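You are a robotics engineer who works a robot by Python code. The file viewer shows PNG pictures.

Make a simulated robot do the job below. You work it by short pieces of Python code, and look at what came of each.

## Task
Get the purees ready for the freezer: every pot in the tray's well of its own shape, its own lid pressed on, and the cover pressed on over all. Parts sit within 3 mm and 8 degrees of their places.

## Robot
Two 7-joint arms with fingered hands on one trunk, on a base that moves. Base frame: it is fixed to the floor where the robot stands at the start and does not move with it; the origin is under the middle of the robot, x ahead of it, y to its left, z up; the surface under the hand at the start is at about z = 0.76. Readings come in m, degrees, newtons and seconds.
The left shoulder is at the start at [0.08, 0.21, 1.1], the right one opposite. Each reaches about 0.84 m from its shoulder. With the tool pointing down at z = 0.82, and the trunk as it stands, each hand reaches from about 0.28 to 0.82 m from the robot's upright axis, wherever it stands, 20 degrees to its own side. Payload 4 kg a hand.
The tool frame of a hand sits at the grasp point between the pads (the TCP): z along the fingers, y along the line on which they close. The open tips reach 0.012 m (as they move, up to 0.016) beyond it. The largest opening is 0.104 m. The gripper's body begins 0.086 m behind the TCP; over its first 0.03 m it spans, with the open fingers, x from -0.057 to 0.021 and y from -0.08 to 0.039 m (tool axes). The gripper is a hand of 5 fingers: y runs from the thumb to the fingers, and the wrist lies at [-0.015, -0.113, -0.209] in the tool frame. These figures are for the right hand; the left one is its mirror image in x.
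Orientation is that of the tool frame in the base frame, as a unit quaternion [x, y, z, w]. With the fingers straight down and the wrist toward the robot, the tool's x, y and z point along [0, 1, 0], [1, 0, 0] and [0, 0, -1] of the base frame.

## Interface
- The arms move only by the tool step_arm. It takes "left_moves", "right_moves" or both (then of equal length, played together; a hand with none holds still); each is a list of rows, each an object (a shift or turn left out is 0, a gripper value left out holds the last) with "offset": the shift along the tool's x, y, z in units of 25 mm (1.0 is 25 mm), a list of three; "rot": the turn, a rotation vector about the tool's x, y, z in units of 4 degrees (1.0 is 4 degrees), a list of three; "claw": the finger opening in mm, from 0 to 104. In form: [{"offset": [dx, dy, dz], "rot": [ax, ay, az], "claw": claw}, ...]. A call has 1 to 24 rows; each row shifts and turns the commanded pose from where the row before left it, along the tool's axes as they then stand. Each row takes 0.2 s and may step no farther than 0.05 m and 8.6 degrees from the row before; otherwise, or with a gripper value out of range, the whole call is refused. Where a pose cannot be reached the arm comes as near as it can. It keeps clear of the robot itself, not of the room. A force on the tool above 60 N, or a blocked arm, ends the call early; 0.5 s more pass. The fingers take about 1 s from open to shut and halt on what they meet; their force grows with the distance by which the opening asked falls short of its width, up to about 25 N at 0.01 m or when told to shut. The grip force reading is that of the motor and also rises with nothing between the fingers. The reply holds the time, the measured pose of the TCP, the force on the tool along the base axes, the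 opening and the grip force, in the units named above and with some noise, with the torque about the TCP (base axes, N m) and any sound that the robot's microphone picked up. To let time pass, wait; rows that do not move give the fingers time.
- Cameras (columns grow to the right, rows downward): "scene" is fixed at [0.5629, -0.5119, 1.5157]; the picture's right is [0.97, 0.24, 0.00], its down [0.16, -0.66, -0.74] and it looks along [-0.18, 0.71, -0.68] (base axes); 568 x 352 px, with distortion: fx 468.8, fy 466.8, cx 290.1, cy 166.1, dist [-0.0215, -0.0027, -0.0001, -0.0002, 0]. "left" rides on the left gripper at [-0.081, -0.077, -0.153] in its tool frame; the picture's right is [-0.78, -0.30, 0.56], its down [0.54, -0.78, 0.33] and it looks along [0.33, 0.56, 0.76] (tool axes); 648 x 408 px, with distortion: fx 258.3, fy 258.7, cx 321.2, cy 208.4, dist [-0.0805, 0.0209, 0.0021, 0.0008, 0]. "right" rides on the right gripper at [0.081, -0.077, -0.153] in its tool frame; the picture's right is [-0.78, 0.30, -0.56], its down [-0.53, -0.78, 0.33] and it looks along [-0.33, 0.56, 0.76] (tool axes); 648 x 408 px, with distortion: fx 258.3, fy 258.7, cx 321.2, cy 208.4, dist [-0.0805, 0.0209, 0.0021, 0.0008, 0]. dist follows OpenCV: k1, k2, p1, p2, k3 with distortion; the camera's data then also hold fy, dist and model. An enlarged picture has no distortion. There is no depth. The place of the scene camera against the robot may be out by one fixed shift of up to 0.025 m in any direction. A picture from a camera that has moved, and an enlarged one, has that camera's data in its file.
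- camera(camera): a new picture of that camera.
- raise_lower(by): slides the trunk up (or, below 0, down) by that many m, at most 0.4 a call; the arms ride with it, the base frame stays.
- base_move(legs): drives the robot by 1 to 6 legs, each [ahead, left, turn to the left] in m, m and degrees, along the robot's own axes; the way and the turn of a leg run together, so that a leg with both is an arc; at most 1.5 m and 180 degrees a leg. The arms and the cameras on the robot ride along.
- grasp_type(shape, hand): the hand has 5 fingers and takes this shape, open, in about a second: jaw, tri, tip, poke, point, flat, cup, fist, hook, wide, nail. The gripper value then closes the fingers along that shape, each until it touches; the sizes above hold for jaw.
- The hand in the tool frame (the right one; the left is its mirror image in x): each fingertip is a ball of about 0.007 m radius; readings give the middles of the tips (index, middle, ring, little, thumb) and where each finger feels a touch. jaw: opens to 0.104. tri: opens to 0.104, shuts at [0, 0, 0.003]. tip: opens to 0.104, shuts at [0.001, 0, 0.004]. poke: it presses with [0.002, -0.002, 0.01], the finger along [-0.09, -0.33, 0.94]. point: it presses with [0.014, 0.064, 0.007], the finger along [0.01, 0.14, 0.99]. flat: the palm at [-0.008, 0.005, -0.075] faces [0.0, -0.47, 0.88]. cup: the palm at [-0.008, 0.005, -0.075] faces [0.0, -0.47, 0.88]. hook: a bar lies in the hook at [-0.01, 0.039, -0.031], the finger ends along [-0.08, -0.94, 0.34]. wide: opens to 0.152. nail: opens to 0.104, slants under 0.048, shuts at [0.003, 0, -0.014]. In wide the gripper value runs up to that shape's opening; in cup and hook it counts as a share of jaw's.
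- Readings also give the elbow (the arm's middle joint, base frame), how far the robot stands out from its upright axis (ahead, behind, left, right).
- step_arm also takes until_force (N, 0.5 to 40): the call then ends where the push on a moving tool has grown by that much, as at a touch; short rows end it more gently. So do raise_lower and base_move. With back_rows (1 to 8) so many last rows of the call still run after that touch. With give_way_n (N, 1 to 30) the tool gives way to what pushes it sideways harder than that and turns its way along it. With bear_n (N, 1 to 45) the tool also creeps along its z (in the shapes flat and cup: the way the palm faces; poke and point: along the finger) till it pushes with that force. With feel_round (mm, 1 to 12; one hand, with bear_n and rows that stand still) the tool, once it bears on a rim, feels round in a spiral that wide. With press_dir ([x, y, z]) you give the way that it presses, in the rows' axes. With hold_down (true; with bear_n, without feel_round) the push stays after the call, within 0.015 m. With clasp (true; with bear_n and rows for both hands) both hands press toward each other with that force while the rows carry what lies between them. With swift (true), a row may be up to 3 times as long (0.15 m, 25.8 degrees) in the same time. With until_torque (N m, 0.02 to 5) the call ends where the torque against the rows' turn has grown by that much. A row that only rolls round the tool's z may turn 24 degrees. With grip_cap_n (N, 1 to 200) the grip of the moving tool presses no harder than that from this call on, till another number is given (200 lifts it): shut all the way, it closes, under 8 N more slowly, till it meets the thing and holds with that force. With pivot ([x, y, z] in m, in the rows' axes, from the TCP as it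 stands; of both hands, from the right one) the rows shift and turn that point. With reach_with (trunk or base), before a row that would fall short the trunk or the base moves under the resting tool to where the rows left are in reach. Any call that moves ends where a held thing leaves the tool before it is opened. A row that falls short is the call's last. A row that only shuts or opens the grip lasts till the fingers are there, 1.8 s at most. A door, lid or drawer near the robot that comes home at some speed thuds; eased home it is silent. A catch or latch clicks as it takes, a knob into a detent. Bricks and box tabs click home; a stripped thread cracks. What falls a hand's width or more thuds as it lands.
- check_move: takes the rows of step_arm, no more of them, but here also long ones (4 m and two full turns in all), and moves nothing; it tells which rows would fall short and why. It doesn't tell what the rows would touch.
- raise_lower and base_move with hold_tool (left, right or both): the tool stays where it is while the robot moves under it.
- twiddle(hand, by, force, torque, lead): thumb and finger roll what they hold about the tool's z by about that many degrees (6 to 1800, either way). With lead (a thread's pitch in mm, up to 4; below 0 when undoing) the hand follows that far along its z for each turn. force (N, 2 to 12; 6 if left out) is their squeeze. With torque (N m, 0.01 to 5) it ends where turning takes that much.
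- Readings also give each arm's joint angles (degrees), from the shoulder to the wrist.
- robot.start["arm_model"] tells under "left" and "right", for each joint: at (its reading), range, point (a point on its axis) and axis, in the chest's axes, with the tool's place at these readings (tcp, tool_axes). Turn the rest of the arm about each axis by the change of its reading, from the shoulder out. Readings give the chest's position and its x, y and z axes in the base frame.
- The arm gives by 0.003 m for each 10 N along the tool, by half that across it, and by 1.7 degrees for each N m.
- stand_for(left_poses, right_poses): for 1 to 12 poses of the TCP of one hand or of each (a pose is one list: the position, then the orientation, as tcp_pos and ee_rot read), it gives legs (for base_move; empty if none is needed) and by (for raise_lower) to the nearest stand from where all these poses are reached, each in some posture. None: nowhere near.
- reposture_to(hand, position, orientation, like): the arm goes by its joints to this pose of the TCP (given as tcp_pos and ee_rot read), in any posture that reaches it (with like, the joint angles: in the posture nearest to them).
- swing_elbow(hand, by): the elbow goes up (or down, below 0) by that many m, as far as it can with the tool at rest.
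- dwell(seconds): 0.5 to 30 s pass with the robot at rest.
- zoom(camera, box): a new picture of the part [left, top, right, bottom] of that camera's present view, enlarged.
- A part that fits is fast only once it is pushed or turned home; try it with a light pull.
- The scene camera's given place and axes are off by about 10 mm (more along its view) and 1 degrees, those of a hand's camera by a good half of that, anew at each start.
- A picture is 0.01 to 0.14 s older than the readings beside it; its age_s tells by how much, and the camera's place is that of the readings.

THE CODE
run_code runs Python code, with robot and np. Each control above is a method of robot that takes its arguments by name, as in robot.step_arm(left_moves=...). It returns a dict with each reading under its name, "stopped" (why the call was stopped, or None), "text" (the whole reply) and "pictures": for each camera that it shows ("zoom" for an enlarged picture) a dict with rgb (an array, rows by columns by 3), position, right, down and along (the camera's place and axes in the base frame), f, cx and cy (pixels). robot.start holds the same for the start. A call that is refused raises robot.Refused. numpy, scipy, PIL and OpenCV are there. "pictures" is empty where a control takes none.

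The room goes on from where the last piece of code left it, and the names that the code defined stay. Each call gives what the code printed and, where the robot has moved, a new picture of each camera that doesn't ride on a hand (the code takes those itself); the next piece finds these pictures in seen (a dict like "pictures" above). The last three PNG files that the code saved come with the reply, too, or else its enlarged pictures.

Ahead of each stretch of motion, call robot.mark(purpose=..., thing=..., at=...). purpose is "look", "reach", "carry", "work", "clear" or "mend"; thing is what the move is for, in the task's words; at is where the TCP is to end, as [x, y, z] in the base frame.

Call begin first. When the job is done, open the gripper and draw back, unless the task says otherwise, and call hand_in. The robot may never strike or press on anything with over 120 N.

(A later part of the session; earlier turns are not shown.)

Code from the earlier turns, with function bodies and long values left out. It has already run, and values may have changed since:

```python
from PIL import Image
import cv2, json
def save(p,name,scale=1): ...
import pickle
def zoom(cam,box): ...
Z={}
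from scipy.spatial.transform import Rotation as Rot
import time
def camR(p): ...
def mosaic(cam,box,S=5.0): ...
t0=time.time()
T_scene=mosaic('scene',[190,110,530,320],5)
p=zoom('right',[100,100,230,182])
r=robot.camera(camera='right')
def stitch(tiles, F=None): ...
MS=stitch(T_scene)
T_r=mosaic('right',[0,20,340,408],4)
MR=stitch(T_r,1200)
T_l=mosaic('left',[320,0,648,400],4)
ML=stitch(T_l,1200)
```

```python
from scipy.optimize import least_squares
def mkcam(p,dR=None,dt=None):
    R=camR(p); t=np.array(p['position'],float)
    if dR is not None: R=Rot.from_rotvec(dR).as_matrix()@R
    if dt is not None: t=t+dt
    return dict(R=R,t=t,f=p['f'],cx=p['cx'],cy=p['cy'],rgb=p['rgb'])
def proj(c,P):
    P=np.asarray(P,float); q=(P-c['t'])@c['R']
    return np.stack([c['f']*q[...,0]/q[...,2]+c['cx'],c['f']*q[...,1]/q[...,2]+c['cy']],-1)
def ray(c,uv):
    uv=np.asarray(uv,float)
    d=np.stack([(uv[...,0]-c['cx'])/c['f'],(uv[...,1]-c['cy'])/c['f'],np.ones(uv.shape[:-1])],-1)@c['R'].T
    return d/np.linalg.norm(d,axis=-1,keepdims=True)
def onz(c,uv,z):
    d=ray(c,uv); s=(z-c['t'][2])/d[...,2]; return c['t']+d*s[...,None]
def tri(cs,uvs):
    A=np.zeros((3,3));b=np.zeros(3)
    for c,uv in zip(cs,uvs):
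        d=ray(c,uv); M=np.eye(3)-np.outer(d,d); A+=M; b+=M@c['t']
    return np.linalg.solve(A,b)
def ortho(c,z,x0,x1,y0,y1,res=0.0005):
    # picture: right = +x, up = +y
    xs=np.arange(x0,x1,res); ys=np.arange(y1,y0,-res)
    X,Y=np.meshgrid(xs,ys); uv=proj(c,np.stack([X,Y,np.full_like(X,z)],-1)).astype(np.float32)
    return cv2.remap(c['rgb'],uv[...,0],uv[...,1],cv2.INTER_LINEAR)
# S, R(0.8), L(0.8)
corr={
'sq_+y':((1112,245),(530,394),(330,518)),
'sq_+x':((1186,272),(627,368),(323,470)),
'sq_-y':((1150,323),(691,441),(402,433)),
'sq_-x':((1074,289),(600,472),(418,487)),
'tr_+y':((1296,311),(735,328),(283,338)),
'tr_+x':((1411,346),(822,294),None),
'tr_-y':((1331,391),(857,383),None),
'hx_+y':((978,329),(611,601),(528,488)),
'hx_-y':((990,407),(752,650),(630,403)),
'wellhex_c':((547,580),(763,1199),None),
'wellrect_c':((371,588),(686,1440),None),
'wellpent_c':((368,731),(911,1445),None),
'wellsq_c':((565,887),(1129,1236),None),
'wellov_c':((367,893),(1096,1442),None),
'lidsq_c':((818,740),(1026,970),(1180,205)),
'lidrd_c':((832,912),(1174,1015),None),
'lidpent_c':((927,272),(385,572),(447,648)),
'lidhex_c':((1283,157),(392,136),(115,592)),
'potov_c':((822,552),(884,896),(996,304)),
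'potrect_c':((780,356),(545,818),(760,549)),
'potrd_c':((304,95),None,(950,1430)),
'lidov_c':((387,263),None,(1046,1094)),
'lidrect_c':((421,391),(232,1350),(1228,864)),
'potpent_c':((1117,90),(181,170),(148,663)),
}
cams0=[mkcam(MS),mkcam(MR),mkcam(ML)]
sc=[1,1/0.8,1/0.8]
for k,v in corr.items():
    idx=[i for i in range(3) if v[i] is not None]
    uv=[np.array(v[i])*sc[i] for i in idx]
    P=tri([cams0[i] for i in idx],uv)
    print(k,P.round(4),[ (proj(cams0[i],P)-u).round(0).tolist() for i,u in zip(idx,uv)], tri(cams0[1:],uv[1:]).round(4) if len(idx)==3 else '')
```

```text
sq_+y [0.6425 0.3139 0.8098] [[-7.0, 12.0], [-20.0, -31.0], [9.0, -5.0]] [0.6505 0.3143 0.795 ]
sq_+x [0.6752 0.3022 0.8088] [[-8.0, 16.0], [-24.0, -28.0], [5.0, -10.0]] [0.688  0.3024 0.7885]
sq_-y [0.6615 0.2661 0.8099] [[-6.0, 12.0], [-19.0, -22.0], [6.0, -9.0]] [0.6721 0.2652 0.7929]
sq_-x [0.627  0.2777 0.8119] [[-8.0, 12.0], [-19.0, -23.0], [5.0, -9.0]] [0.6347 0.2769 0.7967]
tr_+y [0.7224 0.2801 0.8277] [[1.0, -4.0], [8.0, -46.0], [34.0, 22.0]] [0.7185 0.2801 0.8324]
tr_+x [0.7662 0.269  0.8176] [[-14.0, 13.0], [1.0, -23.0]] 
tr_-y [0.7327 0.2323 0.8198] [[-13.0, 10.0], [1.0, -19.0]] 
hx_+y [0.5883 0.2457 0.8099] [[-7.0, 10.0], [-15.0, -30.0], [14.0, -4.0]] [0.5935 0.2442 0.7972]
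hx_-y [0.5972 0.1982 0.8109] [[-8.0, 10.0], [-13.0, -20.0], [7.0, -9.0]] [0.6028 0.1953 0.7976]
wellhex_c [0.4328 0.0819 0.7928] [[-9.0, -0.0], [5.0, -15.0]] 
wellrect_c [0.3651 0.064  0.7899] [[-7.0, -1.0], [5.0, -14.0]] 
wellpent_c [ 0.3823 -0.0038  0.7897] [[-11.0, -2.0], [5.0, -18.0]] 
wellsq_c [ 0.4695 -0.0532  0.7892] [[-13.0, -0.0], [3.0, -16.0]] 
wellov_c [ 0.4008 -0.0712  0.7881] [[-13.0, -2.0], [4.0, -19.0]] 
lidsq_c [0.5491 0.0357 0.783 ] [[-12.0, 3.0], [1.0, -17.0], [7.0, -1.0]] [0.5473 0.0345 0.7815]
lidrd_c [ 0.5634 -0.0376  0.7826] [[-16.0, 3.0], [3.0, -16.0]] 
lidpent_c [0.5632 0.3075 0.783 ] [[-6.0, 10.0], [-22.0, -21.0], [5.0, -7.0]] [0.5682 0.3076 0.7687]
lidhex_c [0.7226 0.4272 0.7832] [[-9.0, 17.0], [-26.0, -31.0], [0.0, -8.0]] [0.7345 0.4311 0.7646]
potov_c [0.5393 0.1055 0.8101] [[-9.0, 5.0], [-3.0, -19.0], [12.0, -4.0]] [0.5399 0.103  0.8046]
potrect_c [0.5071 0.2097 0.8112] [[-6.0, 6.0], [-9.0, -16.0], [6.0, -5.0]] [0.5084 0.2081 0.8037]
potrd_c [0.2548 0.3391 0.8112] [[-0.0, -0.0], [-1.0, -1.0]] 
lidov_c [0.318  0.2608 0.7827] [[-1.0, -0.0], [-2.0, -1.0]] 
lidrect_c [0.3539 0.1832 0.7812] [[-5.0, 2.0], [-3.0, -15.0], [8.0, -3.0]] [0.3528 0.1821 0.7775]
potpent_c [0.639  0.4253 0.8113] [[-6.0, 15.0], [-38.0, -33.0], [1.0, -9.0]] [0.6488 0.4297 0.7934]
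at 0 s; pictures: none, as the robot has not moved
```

```python
keys=list(corr.keys())
def grp(k):
    if k.startswith('well'): return 0
    if k.startswith('lid'): return 1
    return 2
del corr['tr_+y']; corr['tr_+y']=((1296,311),(735,328),None)
keys=list(corr.keys())
P0=np.array([tri([cams0[i] for i in range(3) if corr[k][i] is not None],[np.array(corr[k][i])*sc[i] for i in range(3) if corr[k][i] is not None]) for k in keys])
Ms=[MS,MR,ML]
def res(x):
    cs=[mkcam(Ms[i],x[6*i:6*i+3],x[6*i+3:6*i+6]) for i in range(3)]
    zs=x[18:21]; XY=x[21:].reshape(-1,2); r=[]
    for j,k in enumerate(keys):
        P=np.array([*XY[j],zs[grp(k)]])
        for i in range(3):
            if corr[k][i] is not None: r+=list((proj(cs[i],P)-np.array(corr[k][i])*sc[i])/2.5)
    r+=list(x[0:3]/np.radians(0.7))+list(x[3:6]/0.014)
    for i in (1,2): r+=list(x[6*i:6*i+3]/np.radians(0.45))+list(x[6*i+3:6*i+6]/0.004)
    return np.array(r)
x0=np.r_[np.zeros(18),0.785,0.772,0.80,P0[:,:2].ravel()]
s=least_squares(res,x0,loss='soft_l1',x_scale='jac')
x=s.x; print(s.cost, np.abs(res(x)).max())
for i in range(3): print(np.degrees(x[6*i:6*i+3]).round(2),(x[6*i+3:6*i+6]*1000).round(1))
print(x[18:21])
for j,k in enumerate(keys): print(k,x[21+2*j:23+2*j].round(4))
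cams1=[mkcam(Ms[i],x[6*i:6*i+3],x[6*i+3:6*i+6]) for i in range(3)]
zs=x[18:21]
Image.fromarray(ortho(cams1[0],zs[2],0.2,0.85,-0.15,0.5,0.0005)).save('a.png')
Image.fromarray(ortho(cams1[2],zs[2],0.2,0.85,-0.15,0.5,0.0005)).save('b.png')
Image.fromarray(ortho(cams1[0],zs[0],0.24,0.54,-0.15,0.15,0.00025)).save('c.png')
```

```text
26.91613453709341 3.8565646102981193
[-0.76  0.67 -0.58] [ 1.3 -2.   5.9]
[ 0.05 -0.2   0.55] [1.2 2.2 1.1]
[ 0.62 -0.05 -0.36] [-1.3 -2.  -1.7]
[0.77934515 0.77182871 0.80042097]
sq_+y [0.6464 0.3155]
sq_+x [0.6798 0.3027]
sq_-y [0.6661 0.2671]
sq_-x [0.6318 0.2794]
tr_+x [0.7762 0.2766]
tr_-y [0.743 0.24 ]
hx_+y [0.5916 0.2467]
hx_-y [0.6007 0.1985]
wellhex_c [0.4328 0.0823]
wellrect_c [0.3639 0.0636]
wellpent_c [ 0.3812 -0.0059]
wellsq_c [ 0.4704 -0.0562]
wellov_c [ 0.4003 -0.0746]
lidsq_c [0.5508 0.0333]
lidrd_c [ 0.5662 -0.0401]
lidpent_c [0.5664 0.3098]
lidhex_c [0.7288 0.4316]
potov_c [0.5411 0.1049]
potrect_c [0.5088 0.2107]
potrd_c [0.2524 0.3411]
lidov_c [0.3162 0.2612]
lidrect_c [0.3525 0.1843]
potpent_c [0.644  0.4295]
tr_+y [0.7284 0.2883]
at 0 s; pictures: a.png, b.png, c.png
```

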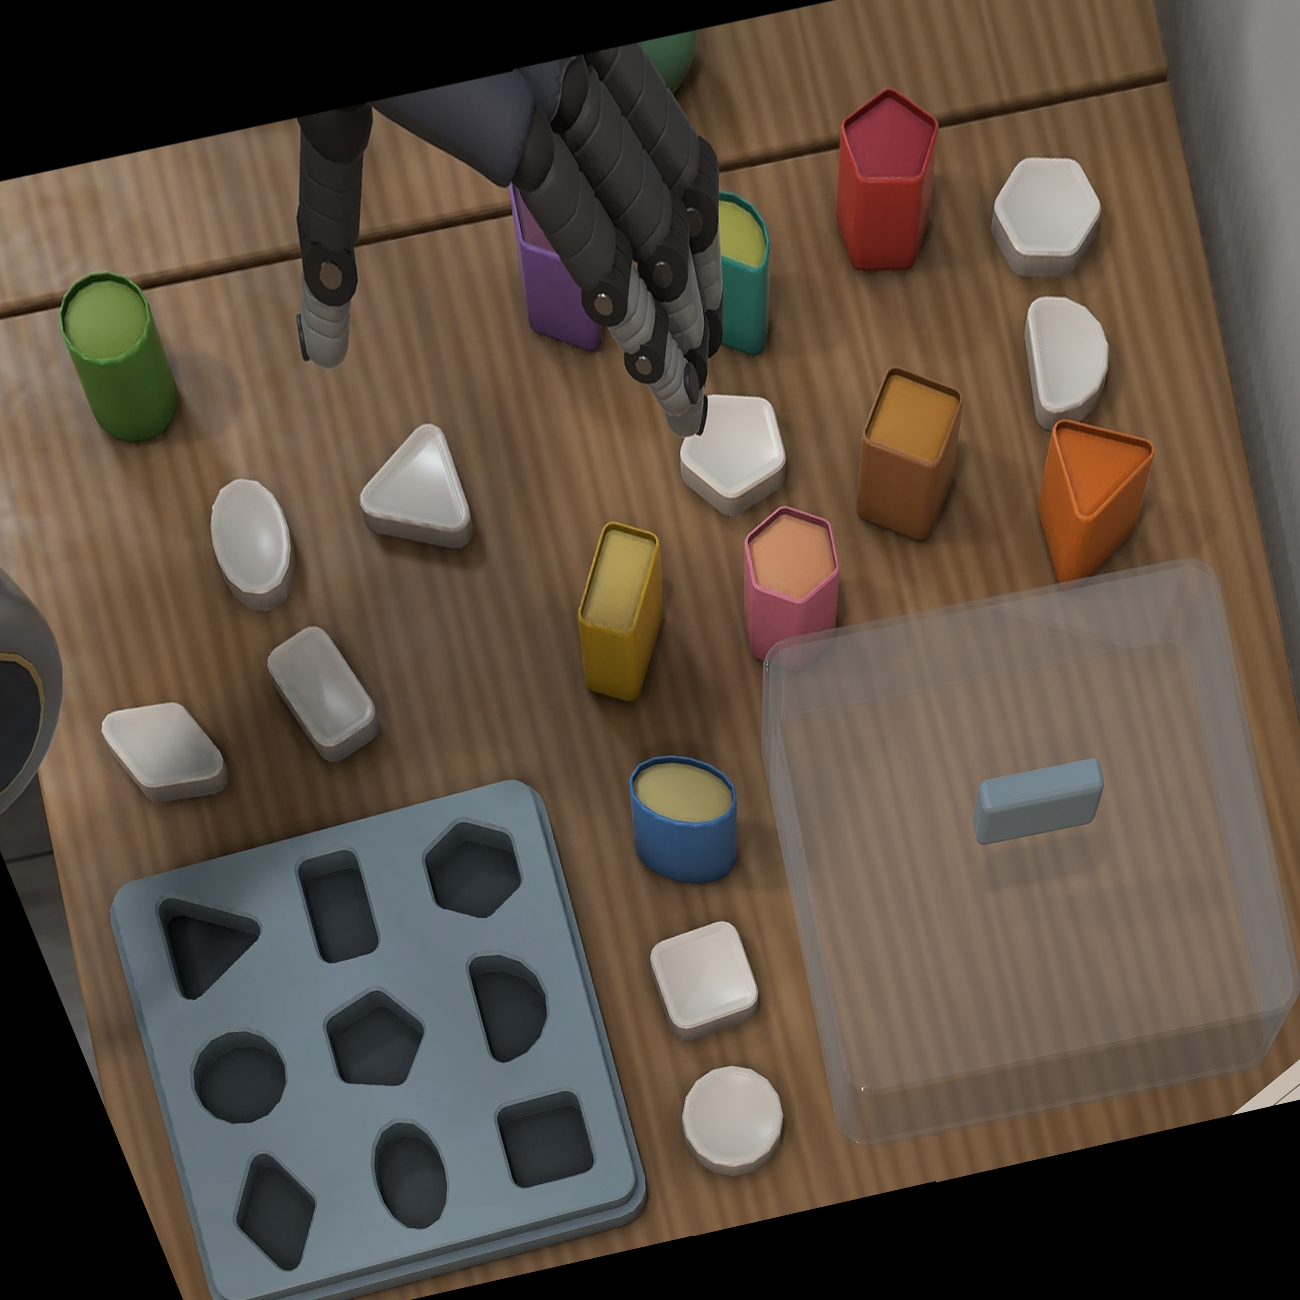

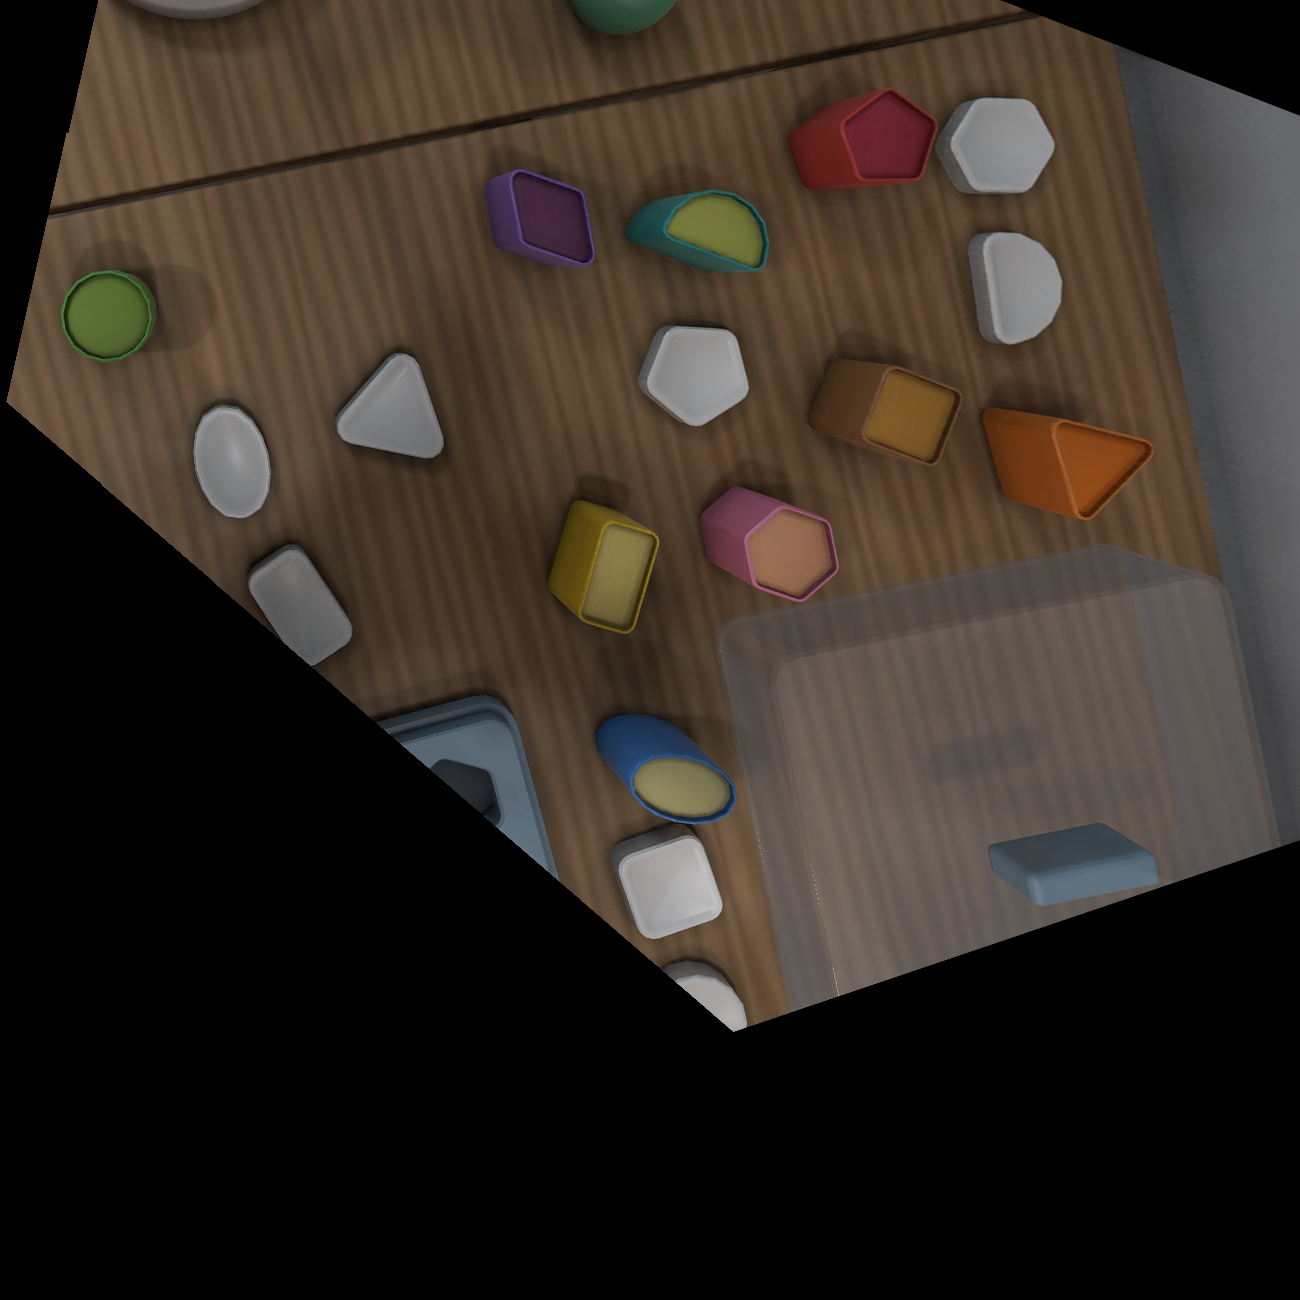

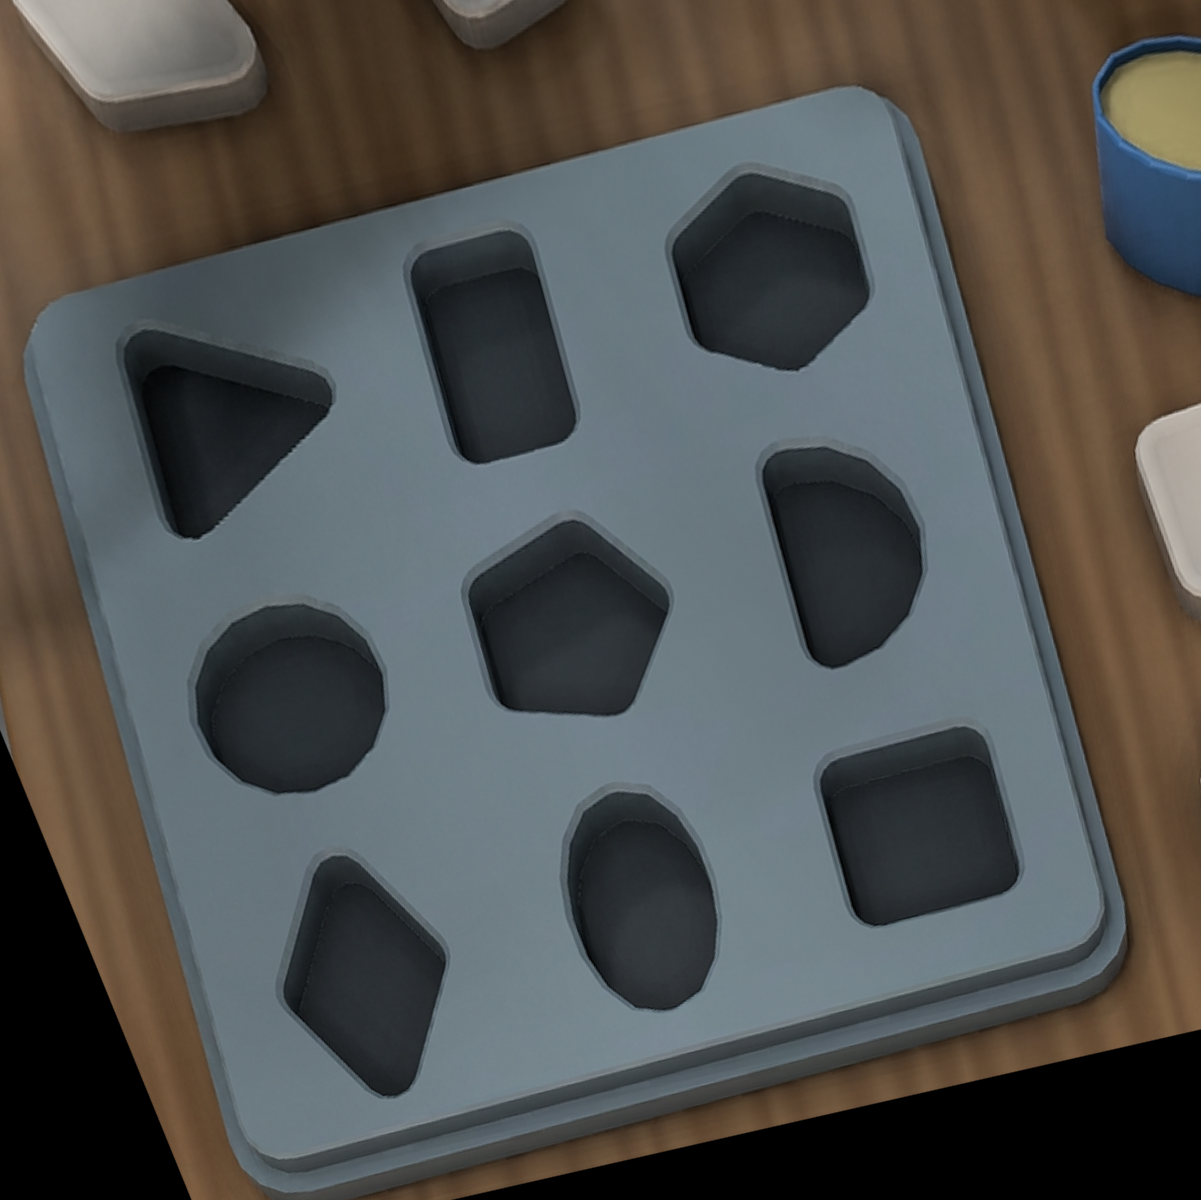

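```python
src=r'''
import numpy as np, cv2
from scipy.spatial import ConvexHull
from scipy.ndimage import map_coordinates, gaussian_filter1d
def reg(n,R,a0=0):
    a=a0+np.arange(n)*2*np.pi/n; return np.c_[R*np.cos(a),R*np.sin(a)]
def core(kind,s):
    a,b=s[0],s[1]
    if kind=='tri': return reg(3,a)
    if kind=='pent': return reg(5,a)
    if kind=='hex': return reg(6,a,np.pi/2)
    if kind=='sq': return np.array([[a,a],[-a,a],[-a,-a],[a,-a]])
    if kind=='rect': return np.array([[a,b],[-a,b],[-a,-b],[a,-b]])
    if kind=='rho': return np.array([[a,0],[0,b],[-a,0],[0,-b]])
    if kind=='rnd': return reg(32,a)
    if kind=='ov': return reg(32,1)*[a,b]
    if kind=='D':
        t=np.linspace(-np.pi/2,np.pi/2,17); return np.c_[a*np.cos(t)-0.4244*a,b*np.sin(t)]
ANG=np.arange(72)*2*np.pi/72
def outline(kind,s,off=0.0):
    c=core(kind,s); r=s[2]+off
    e=np.roll(c,-1,0)-c; an=np.arctan2(-e[:,0],e[:,1])
    out=[]
    n=len(c); k=2 if n>8 else 7
    for i in range(n):
        a0=an[i-1]; d=(an[i]-a0)%(2*np.pi)
        kk=7 if d>0.6 else k
        t=a0+d*np.linspace(0,1,kk)
        out.append(c[i]+r*np.c_[np.cos(t),np.sin(t)])
    return np.vstack(out)
def rz(a):
    c,s=np.cos(a),np.sin(a); return np.array([[c,-s,0],[s,c,0],[0,0,1.]])
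def prism(o,z0,z1):
    return np.vstack([np.c_[o,np.full(len(o),z0)],np.c_[o,np.full(len(o),z1)]])
def hull_samples(uv,step=4.0):
    h=ConvexHull(uv); v=uv[h.vertices]; e=np.roll(v,-1,0)-v; L=np.linalg.norm(e,axis=1)
    cum=np.r_[0,np.cumsum(L)]; n=max(12,int(cum[-1]/step)); s=(np.arange(n)+0.5)*cum[-1]/n
    i=np.clip(np.searchsorted(cum,s)-1,0,len(v)-1); pts=v[i]+e[i]*((s-cum[i])/np.maximum(L[i],1e-9))[:,None]
    nr=np.c_[e[i,1],-e[i,0]]/np.maximum(L[i],1e-9)[:,None]
    return pts,nr
def find_edges(img,pts,nr,w,mode=None,thr=3.0):
    ts=np.arange(-w-3,w+3.01,0.5)
    X=pts[:,None,0]+nr[:,None,0]*ts; Y=pts[:,None,1]+nr[:,None,1]*ts
    H,W=img.shape[:2]
    ok=(X.min(1)>1)&(X.max(1)<W-2)&(Y.min(1)>1)&(Y.max(1)<H-2)
    tg=np.c_[-nr[:,1],nr[:,0]]
    pr=0
    for d in (-1.5,0,1.5):
        pr=pr+cv2.remap(img,(X+d*tg[:,0:1]).astype(np.float32),(Y+d*tg[:,1:2]).astype(np.float32),cv2.INTER_LINEAR).astype(np.float32)/3
    if pr.ndim==2: pr=pr[...,None]
    ok&=pr.sum(-1).min(1)>1
    g=gaussian_filter1d(pr,1.6,axis=1,order=1)*2
    if mode is None: m=np.linalg.norm(g,axis=-1)
    else: m=np.maximum(g@np.asarray(mode,float),0)
    m2=m*np.exp(-0.5*(ts/(w*1.0))**2); m2[:,:6]=0; m2[:,-6:]=0
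    j=m2.argmax(1); ar=np.arange(len(j)); j=np.clip(j,1,len(ts)-2)
    a,b,c=m[ar,j-1],m[ar,j],m[ar,j+1]
    ok&=(b>thr)&(b>=a*0.98)&(b>=c*0.98)
    d=np.clip(0.5*(a-c)/np.minimum(a-2*b+c,-1e-6),-1,1)
    t=ts[j]+0.5*d
    return pts+nr*t[:,None],ok,b
def supp_res(uv,e,nr):
    return (e*nr).sum(1)-(nr@uv.T).max(1)
'''
open('geo.py','w').write(src); exec(src)
KINDS=['tri','rect','hex','rnd','pent','D','rho','ov','sq']
mm=0.001
SH={'tri':[25*mm,0,4*mm],'rect':[10*mm,22*mm,4*mm],'hex':[20*mm,0,4*mm],'rnd':[19*mm,0,4*mm],'pent':[21*mm,0,4*mm],'D':[25*mm,23*mm,4*mm],'rho':[16*mm,26*mm,4*mm],'ov':[12.5*mm,22.5*mm,4*mm],'sq':[14.5*mm,0,4*mm]}
def o2w(c,r): return np.array([0.2+c*0.0005,0.5-r*0.0005])
POT={'rnd':[*o2w(108,315),0],'rho':[*o2w(554,217),40],'D':[*o2w(720,230),69],'pent':[*o2w(888,138),90],'sq':[*o2w(912,415),-19.4],'tri':[*o2w(1097,462),15],'hex':[*o2w(791,553),9.8],'rect':[*o2w(620,577),-16.2],'ov':[*o2w(683,790),75]}
LID0={'rho':(163,743,66),'ov':(250,535,10),'tri':(420,482,82),'rect':(322,684,36.8),'pent':(733,443,-91),'hex':(1047,205,91.6),'D':(1063,355,8),'sq':(704,972,17),'rnd':(733,1114,0)}
LID={}
for k,(c,r,a) in LID0.items():
    P=onz(cams1[0],proj(cams1[0],[*o2w(c,r),zs[2]]),zs[1]); LID[k]=[P[0],P[1],a]
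GRID={'tri':(-1,1),'rect':(0,1),'hex':(1,1),'rnd':(-1,0),'pent':(0,0),'D':(1,0),'rho':(-1,-1),'ov':(0,-1),'sq':(1,-1)}
G=dict(zt=0.760,hp=0.040,hl=0.012,zw=0.778,offl=0.002,offw=0.001,pitch=0.071,tray=[0.3812,-0.0059,14.6])
def place(V,x,y,z,a): return V@rz(np.radians(a)).T+[x,y,z]
def wellpose(k,G):
    c=rz(np.radians(G['tray'][2]))@np.array([GRID[k][0]*G['pitch'],GRID[k][1]*G['pitch'],0])
    return [G['tray'][0]+c[0],G['tray'][1]+c[1],G['tray'][2]]
def verts(t,k,SH,POT,LID,G):
    if t=='pot': return place(prism(outline(k,SH[k]),0,G['hp']),POT[k][0],POT[k][1],G['zt'],POT[k][2])
    if t=='lid': return place(prism(outline(k,SH[k],G['offl']),0,G['hl']),LID[k][0],LID[k][1],G['zt'],LID[k][2])
    if t=='well':
        w=wellpose(k,G); o=outline(k,SH[k],G['offw']); return place(np.c_[o,np.zeros(len(o))],w[0],w[1],G['zw'],w[2])
def draw(c,Vs,col=(255,255,0),img=None):
    img=c['rgb'].copy() if img is None else img
    for V in Vs:
        q=(V-c['t'])@c['R']
        if q[:,2].min()<0.02: continue
        uv=proj(c,V)
        if np.abs(uv).max()>1e4: continue
        h=uv[ConvexHull(uv).vertices]
        cv2.polylines(img,[np.round(h*16).astype(np.int32)],True,col,1,cv2.LINE_AA,4)
    return img
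allV=[verts(t,k,SH,POT,LID,G) for t in('pot','lid','well') for k in KINDS]
for c,n in zip(cams1,'abc'): Image.fromarray(draw(c,allV)).save(n+'.png')
```

```text
at 0 s; pictures: a.png, b.png
```

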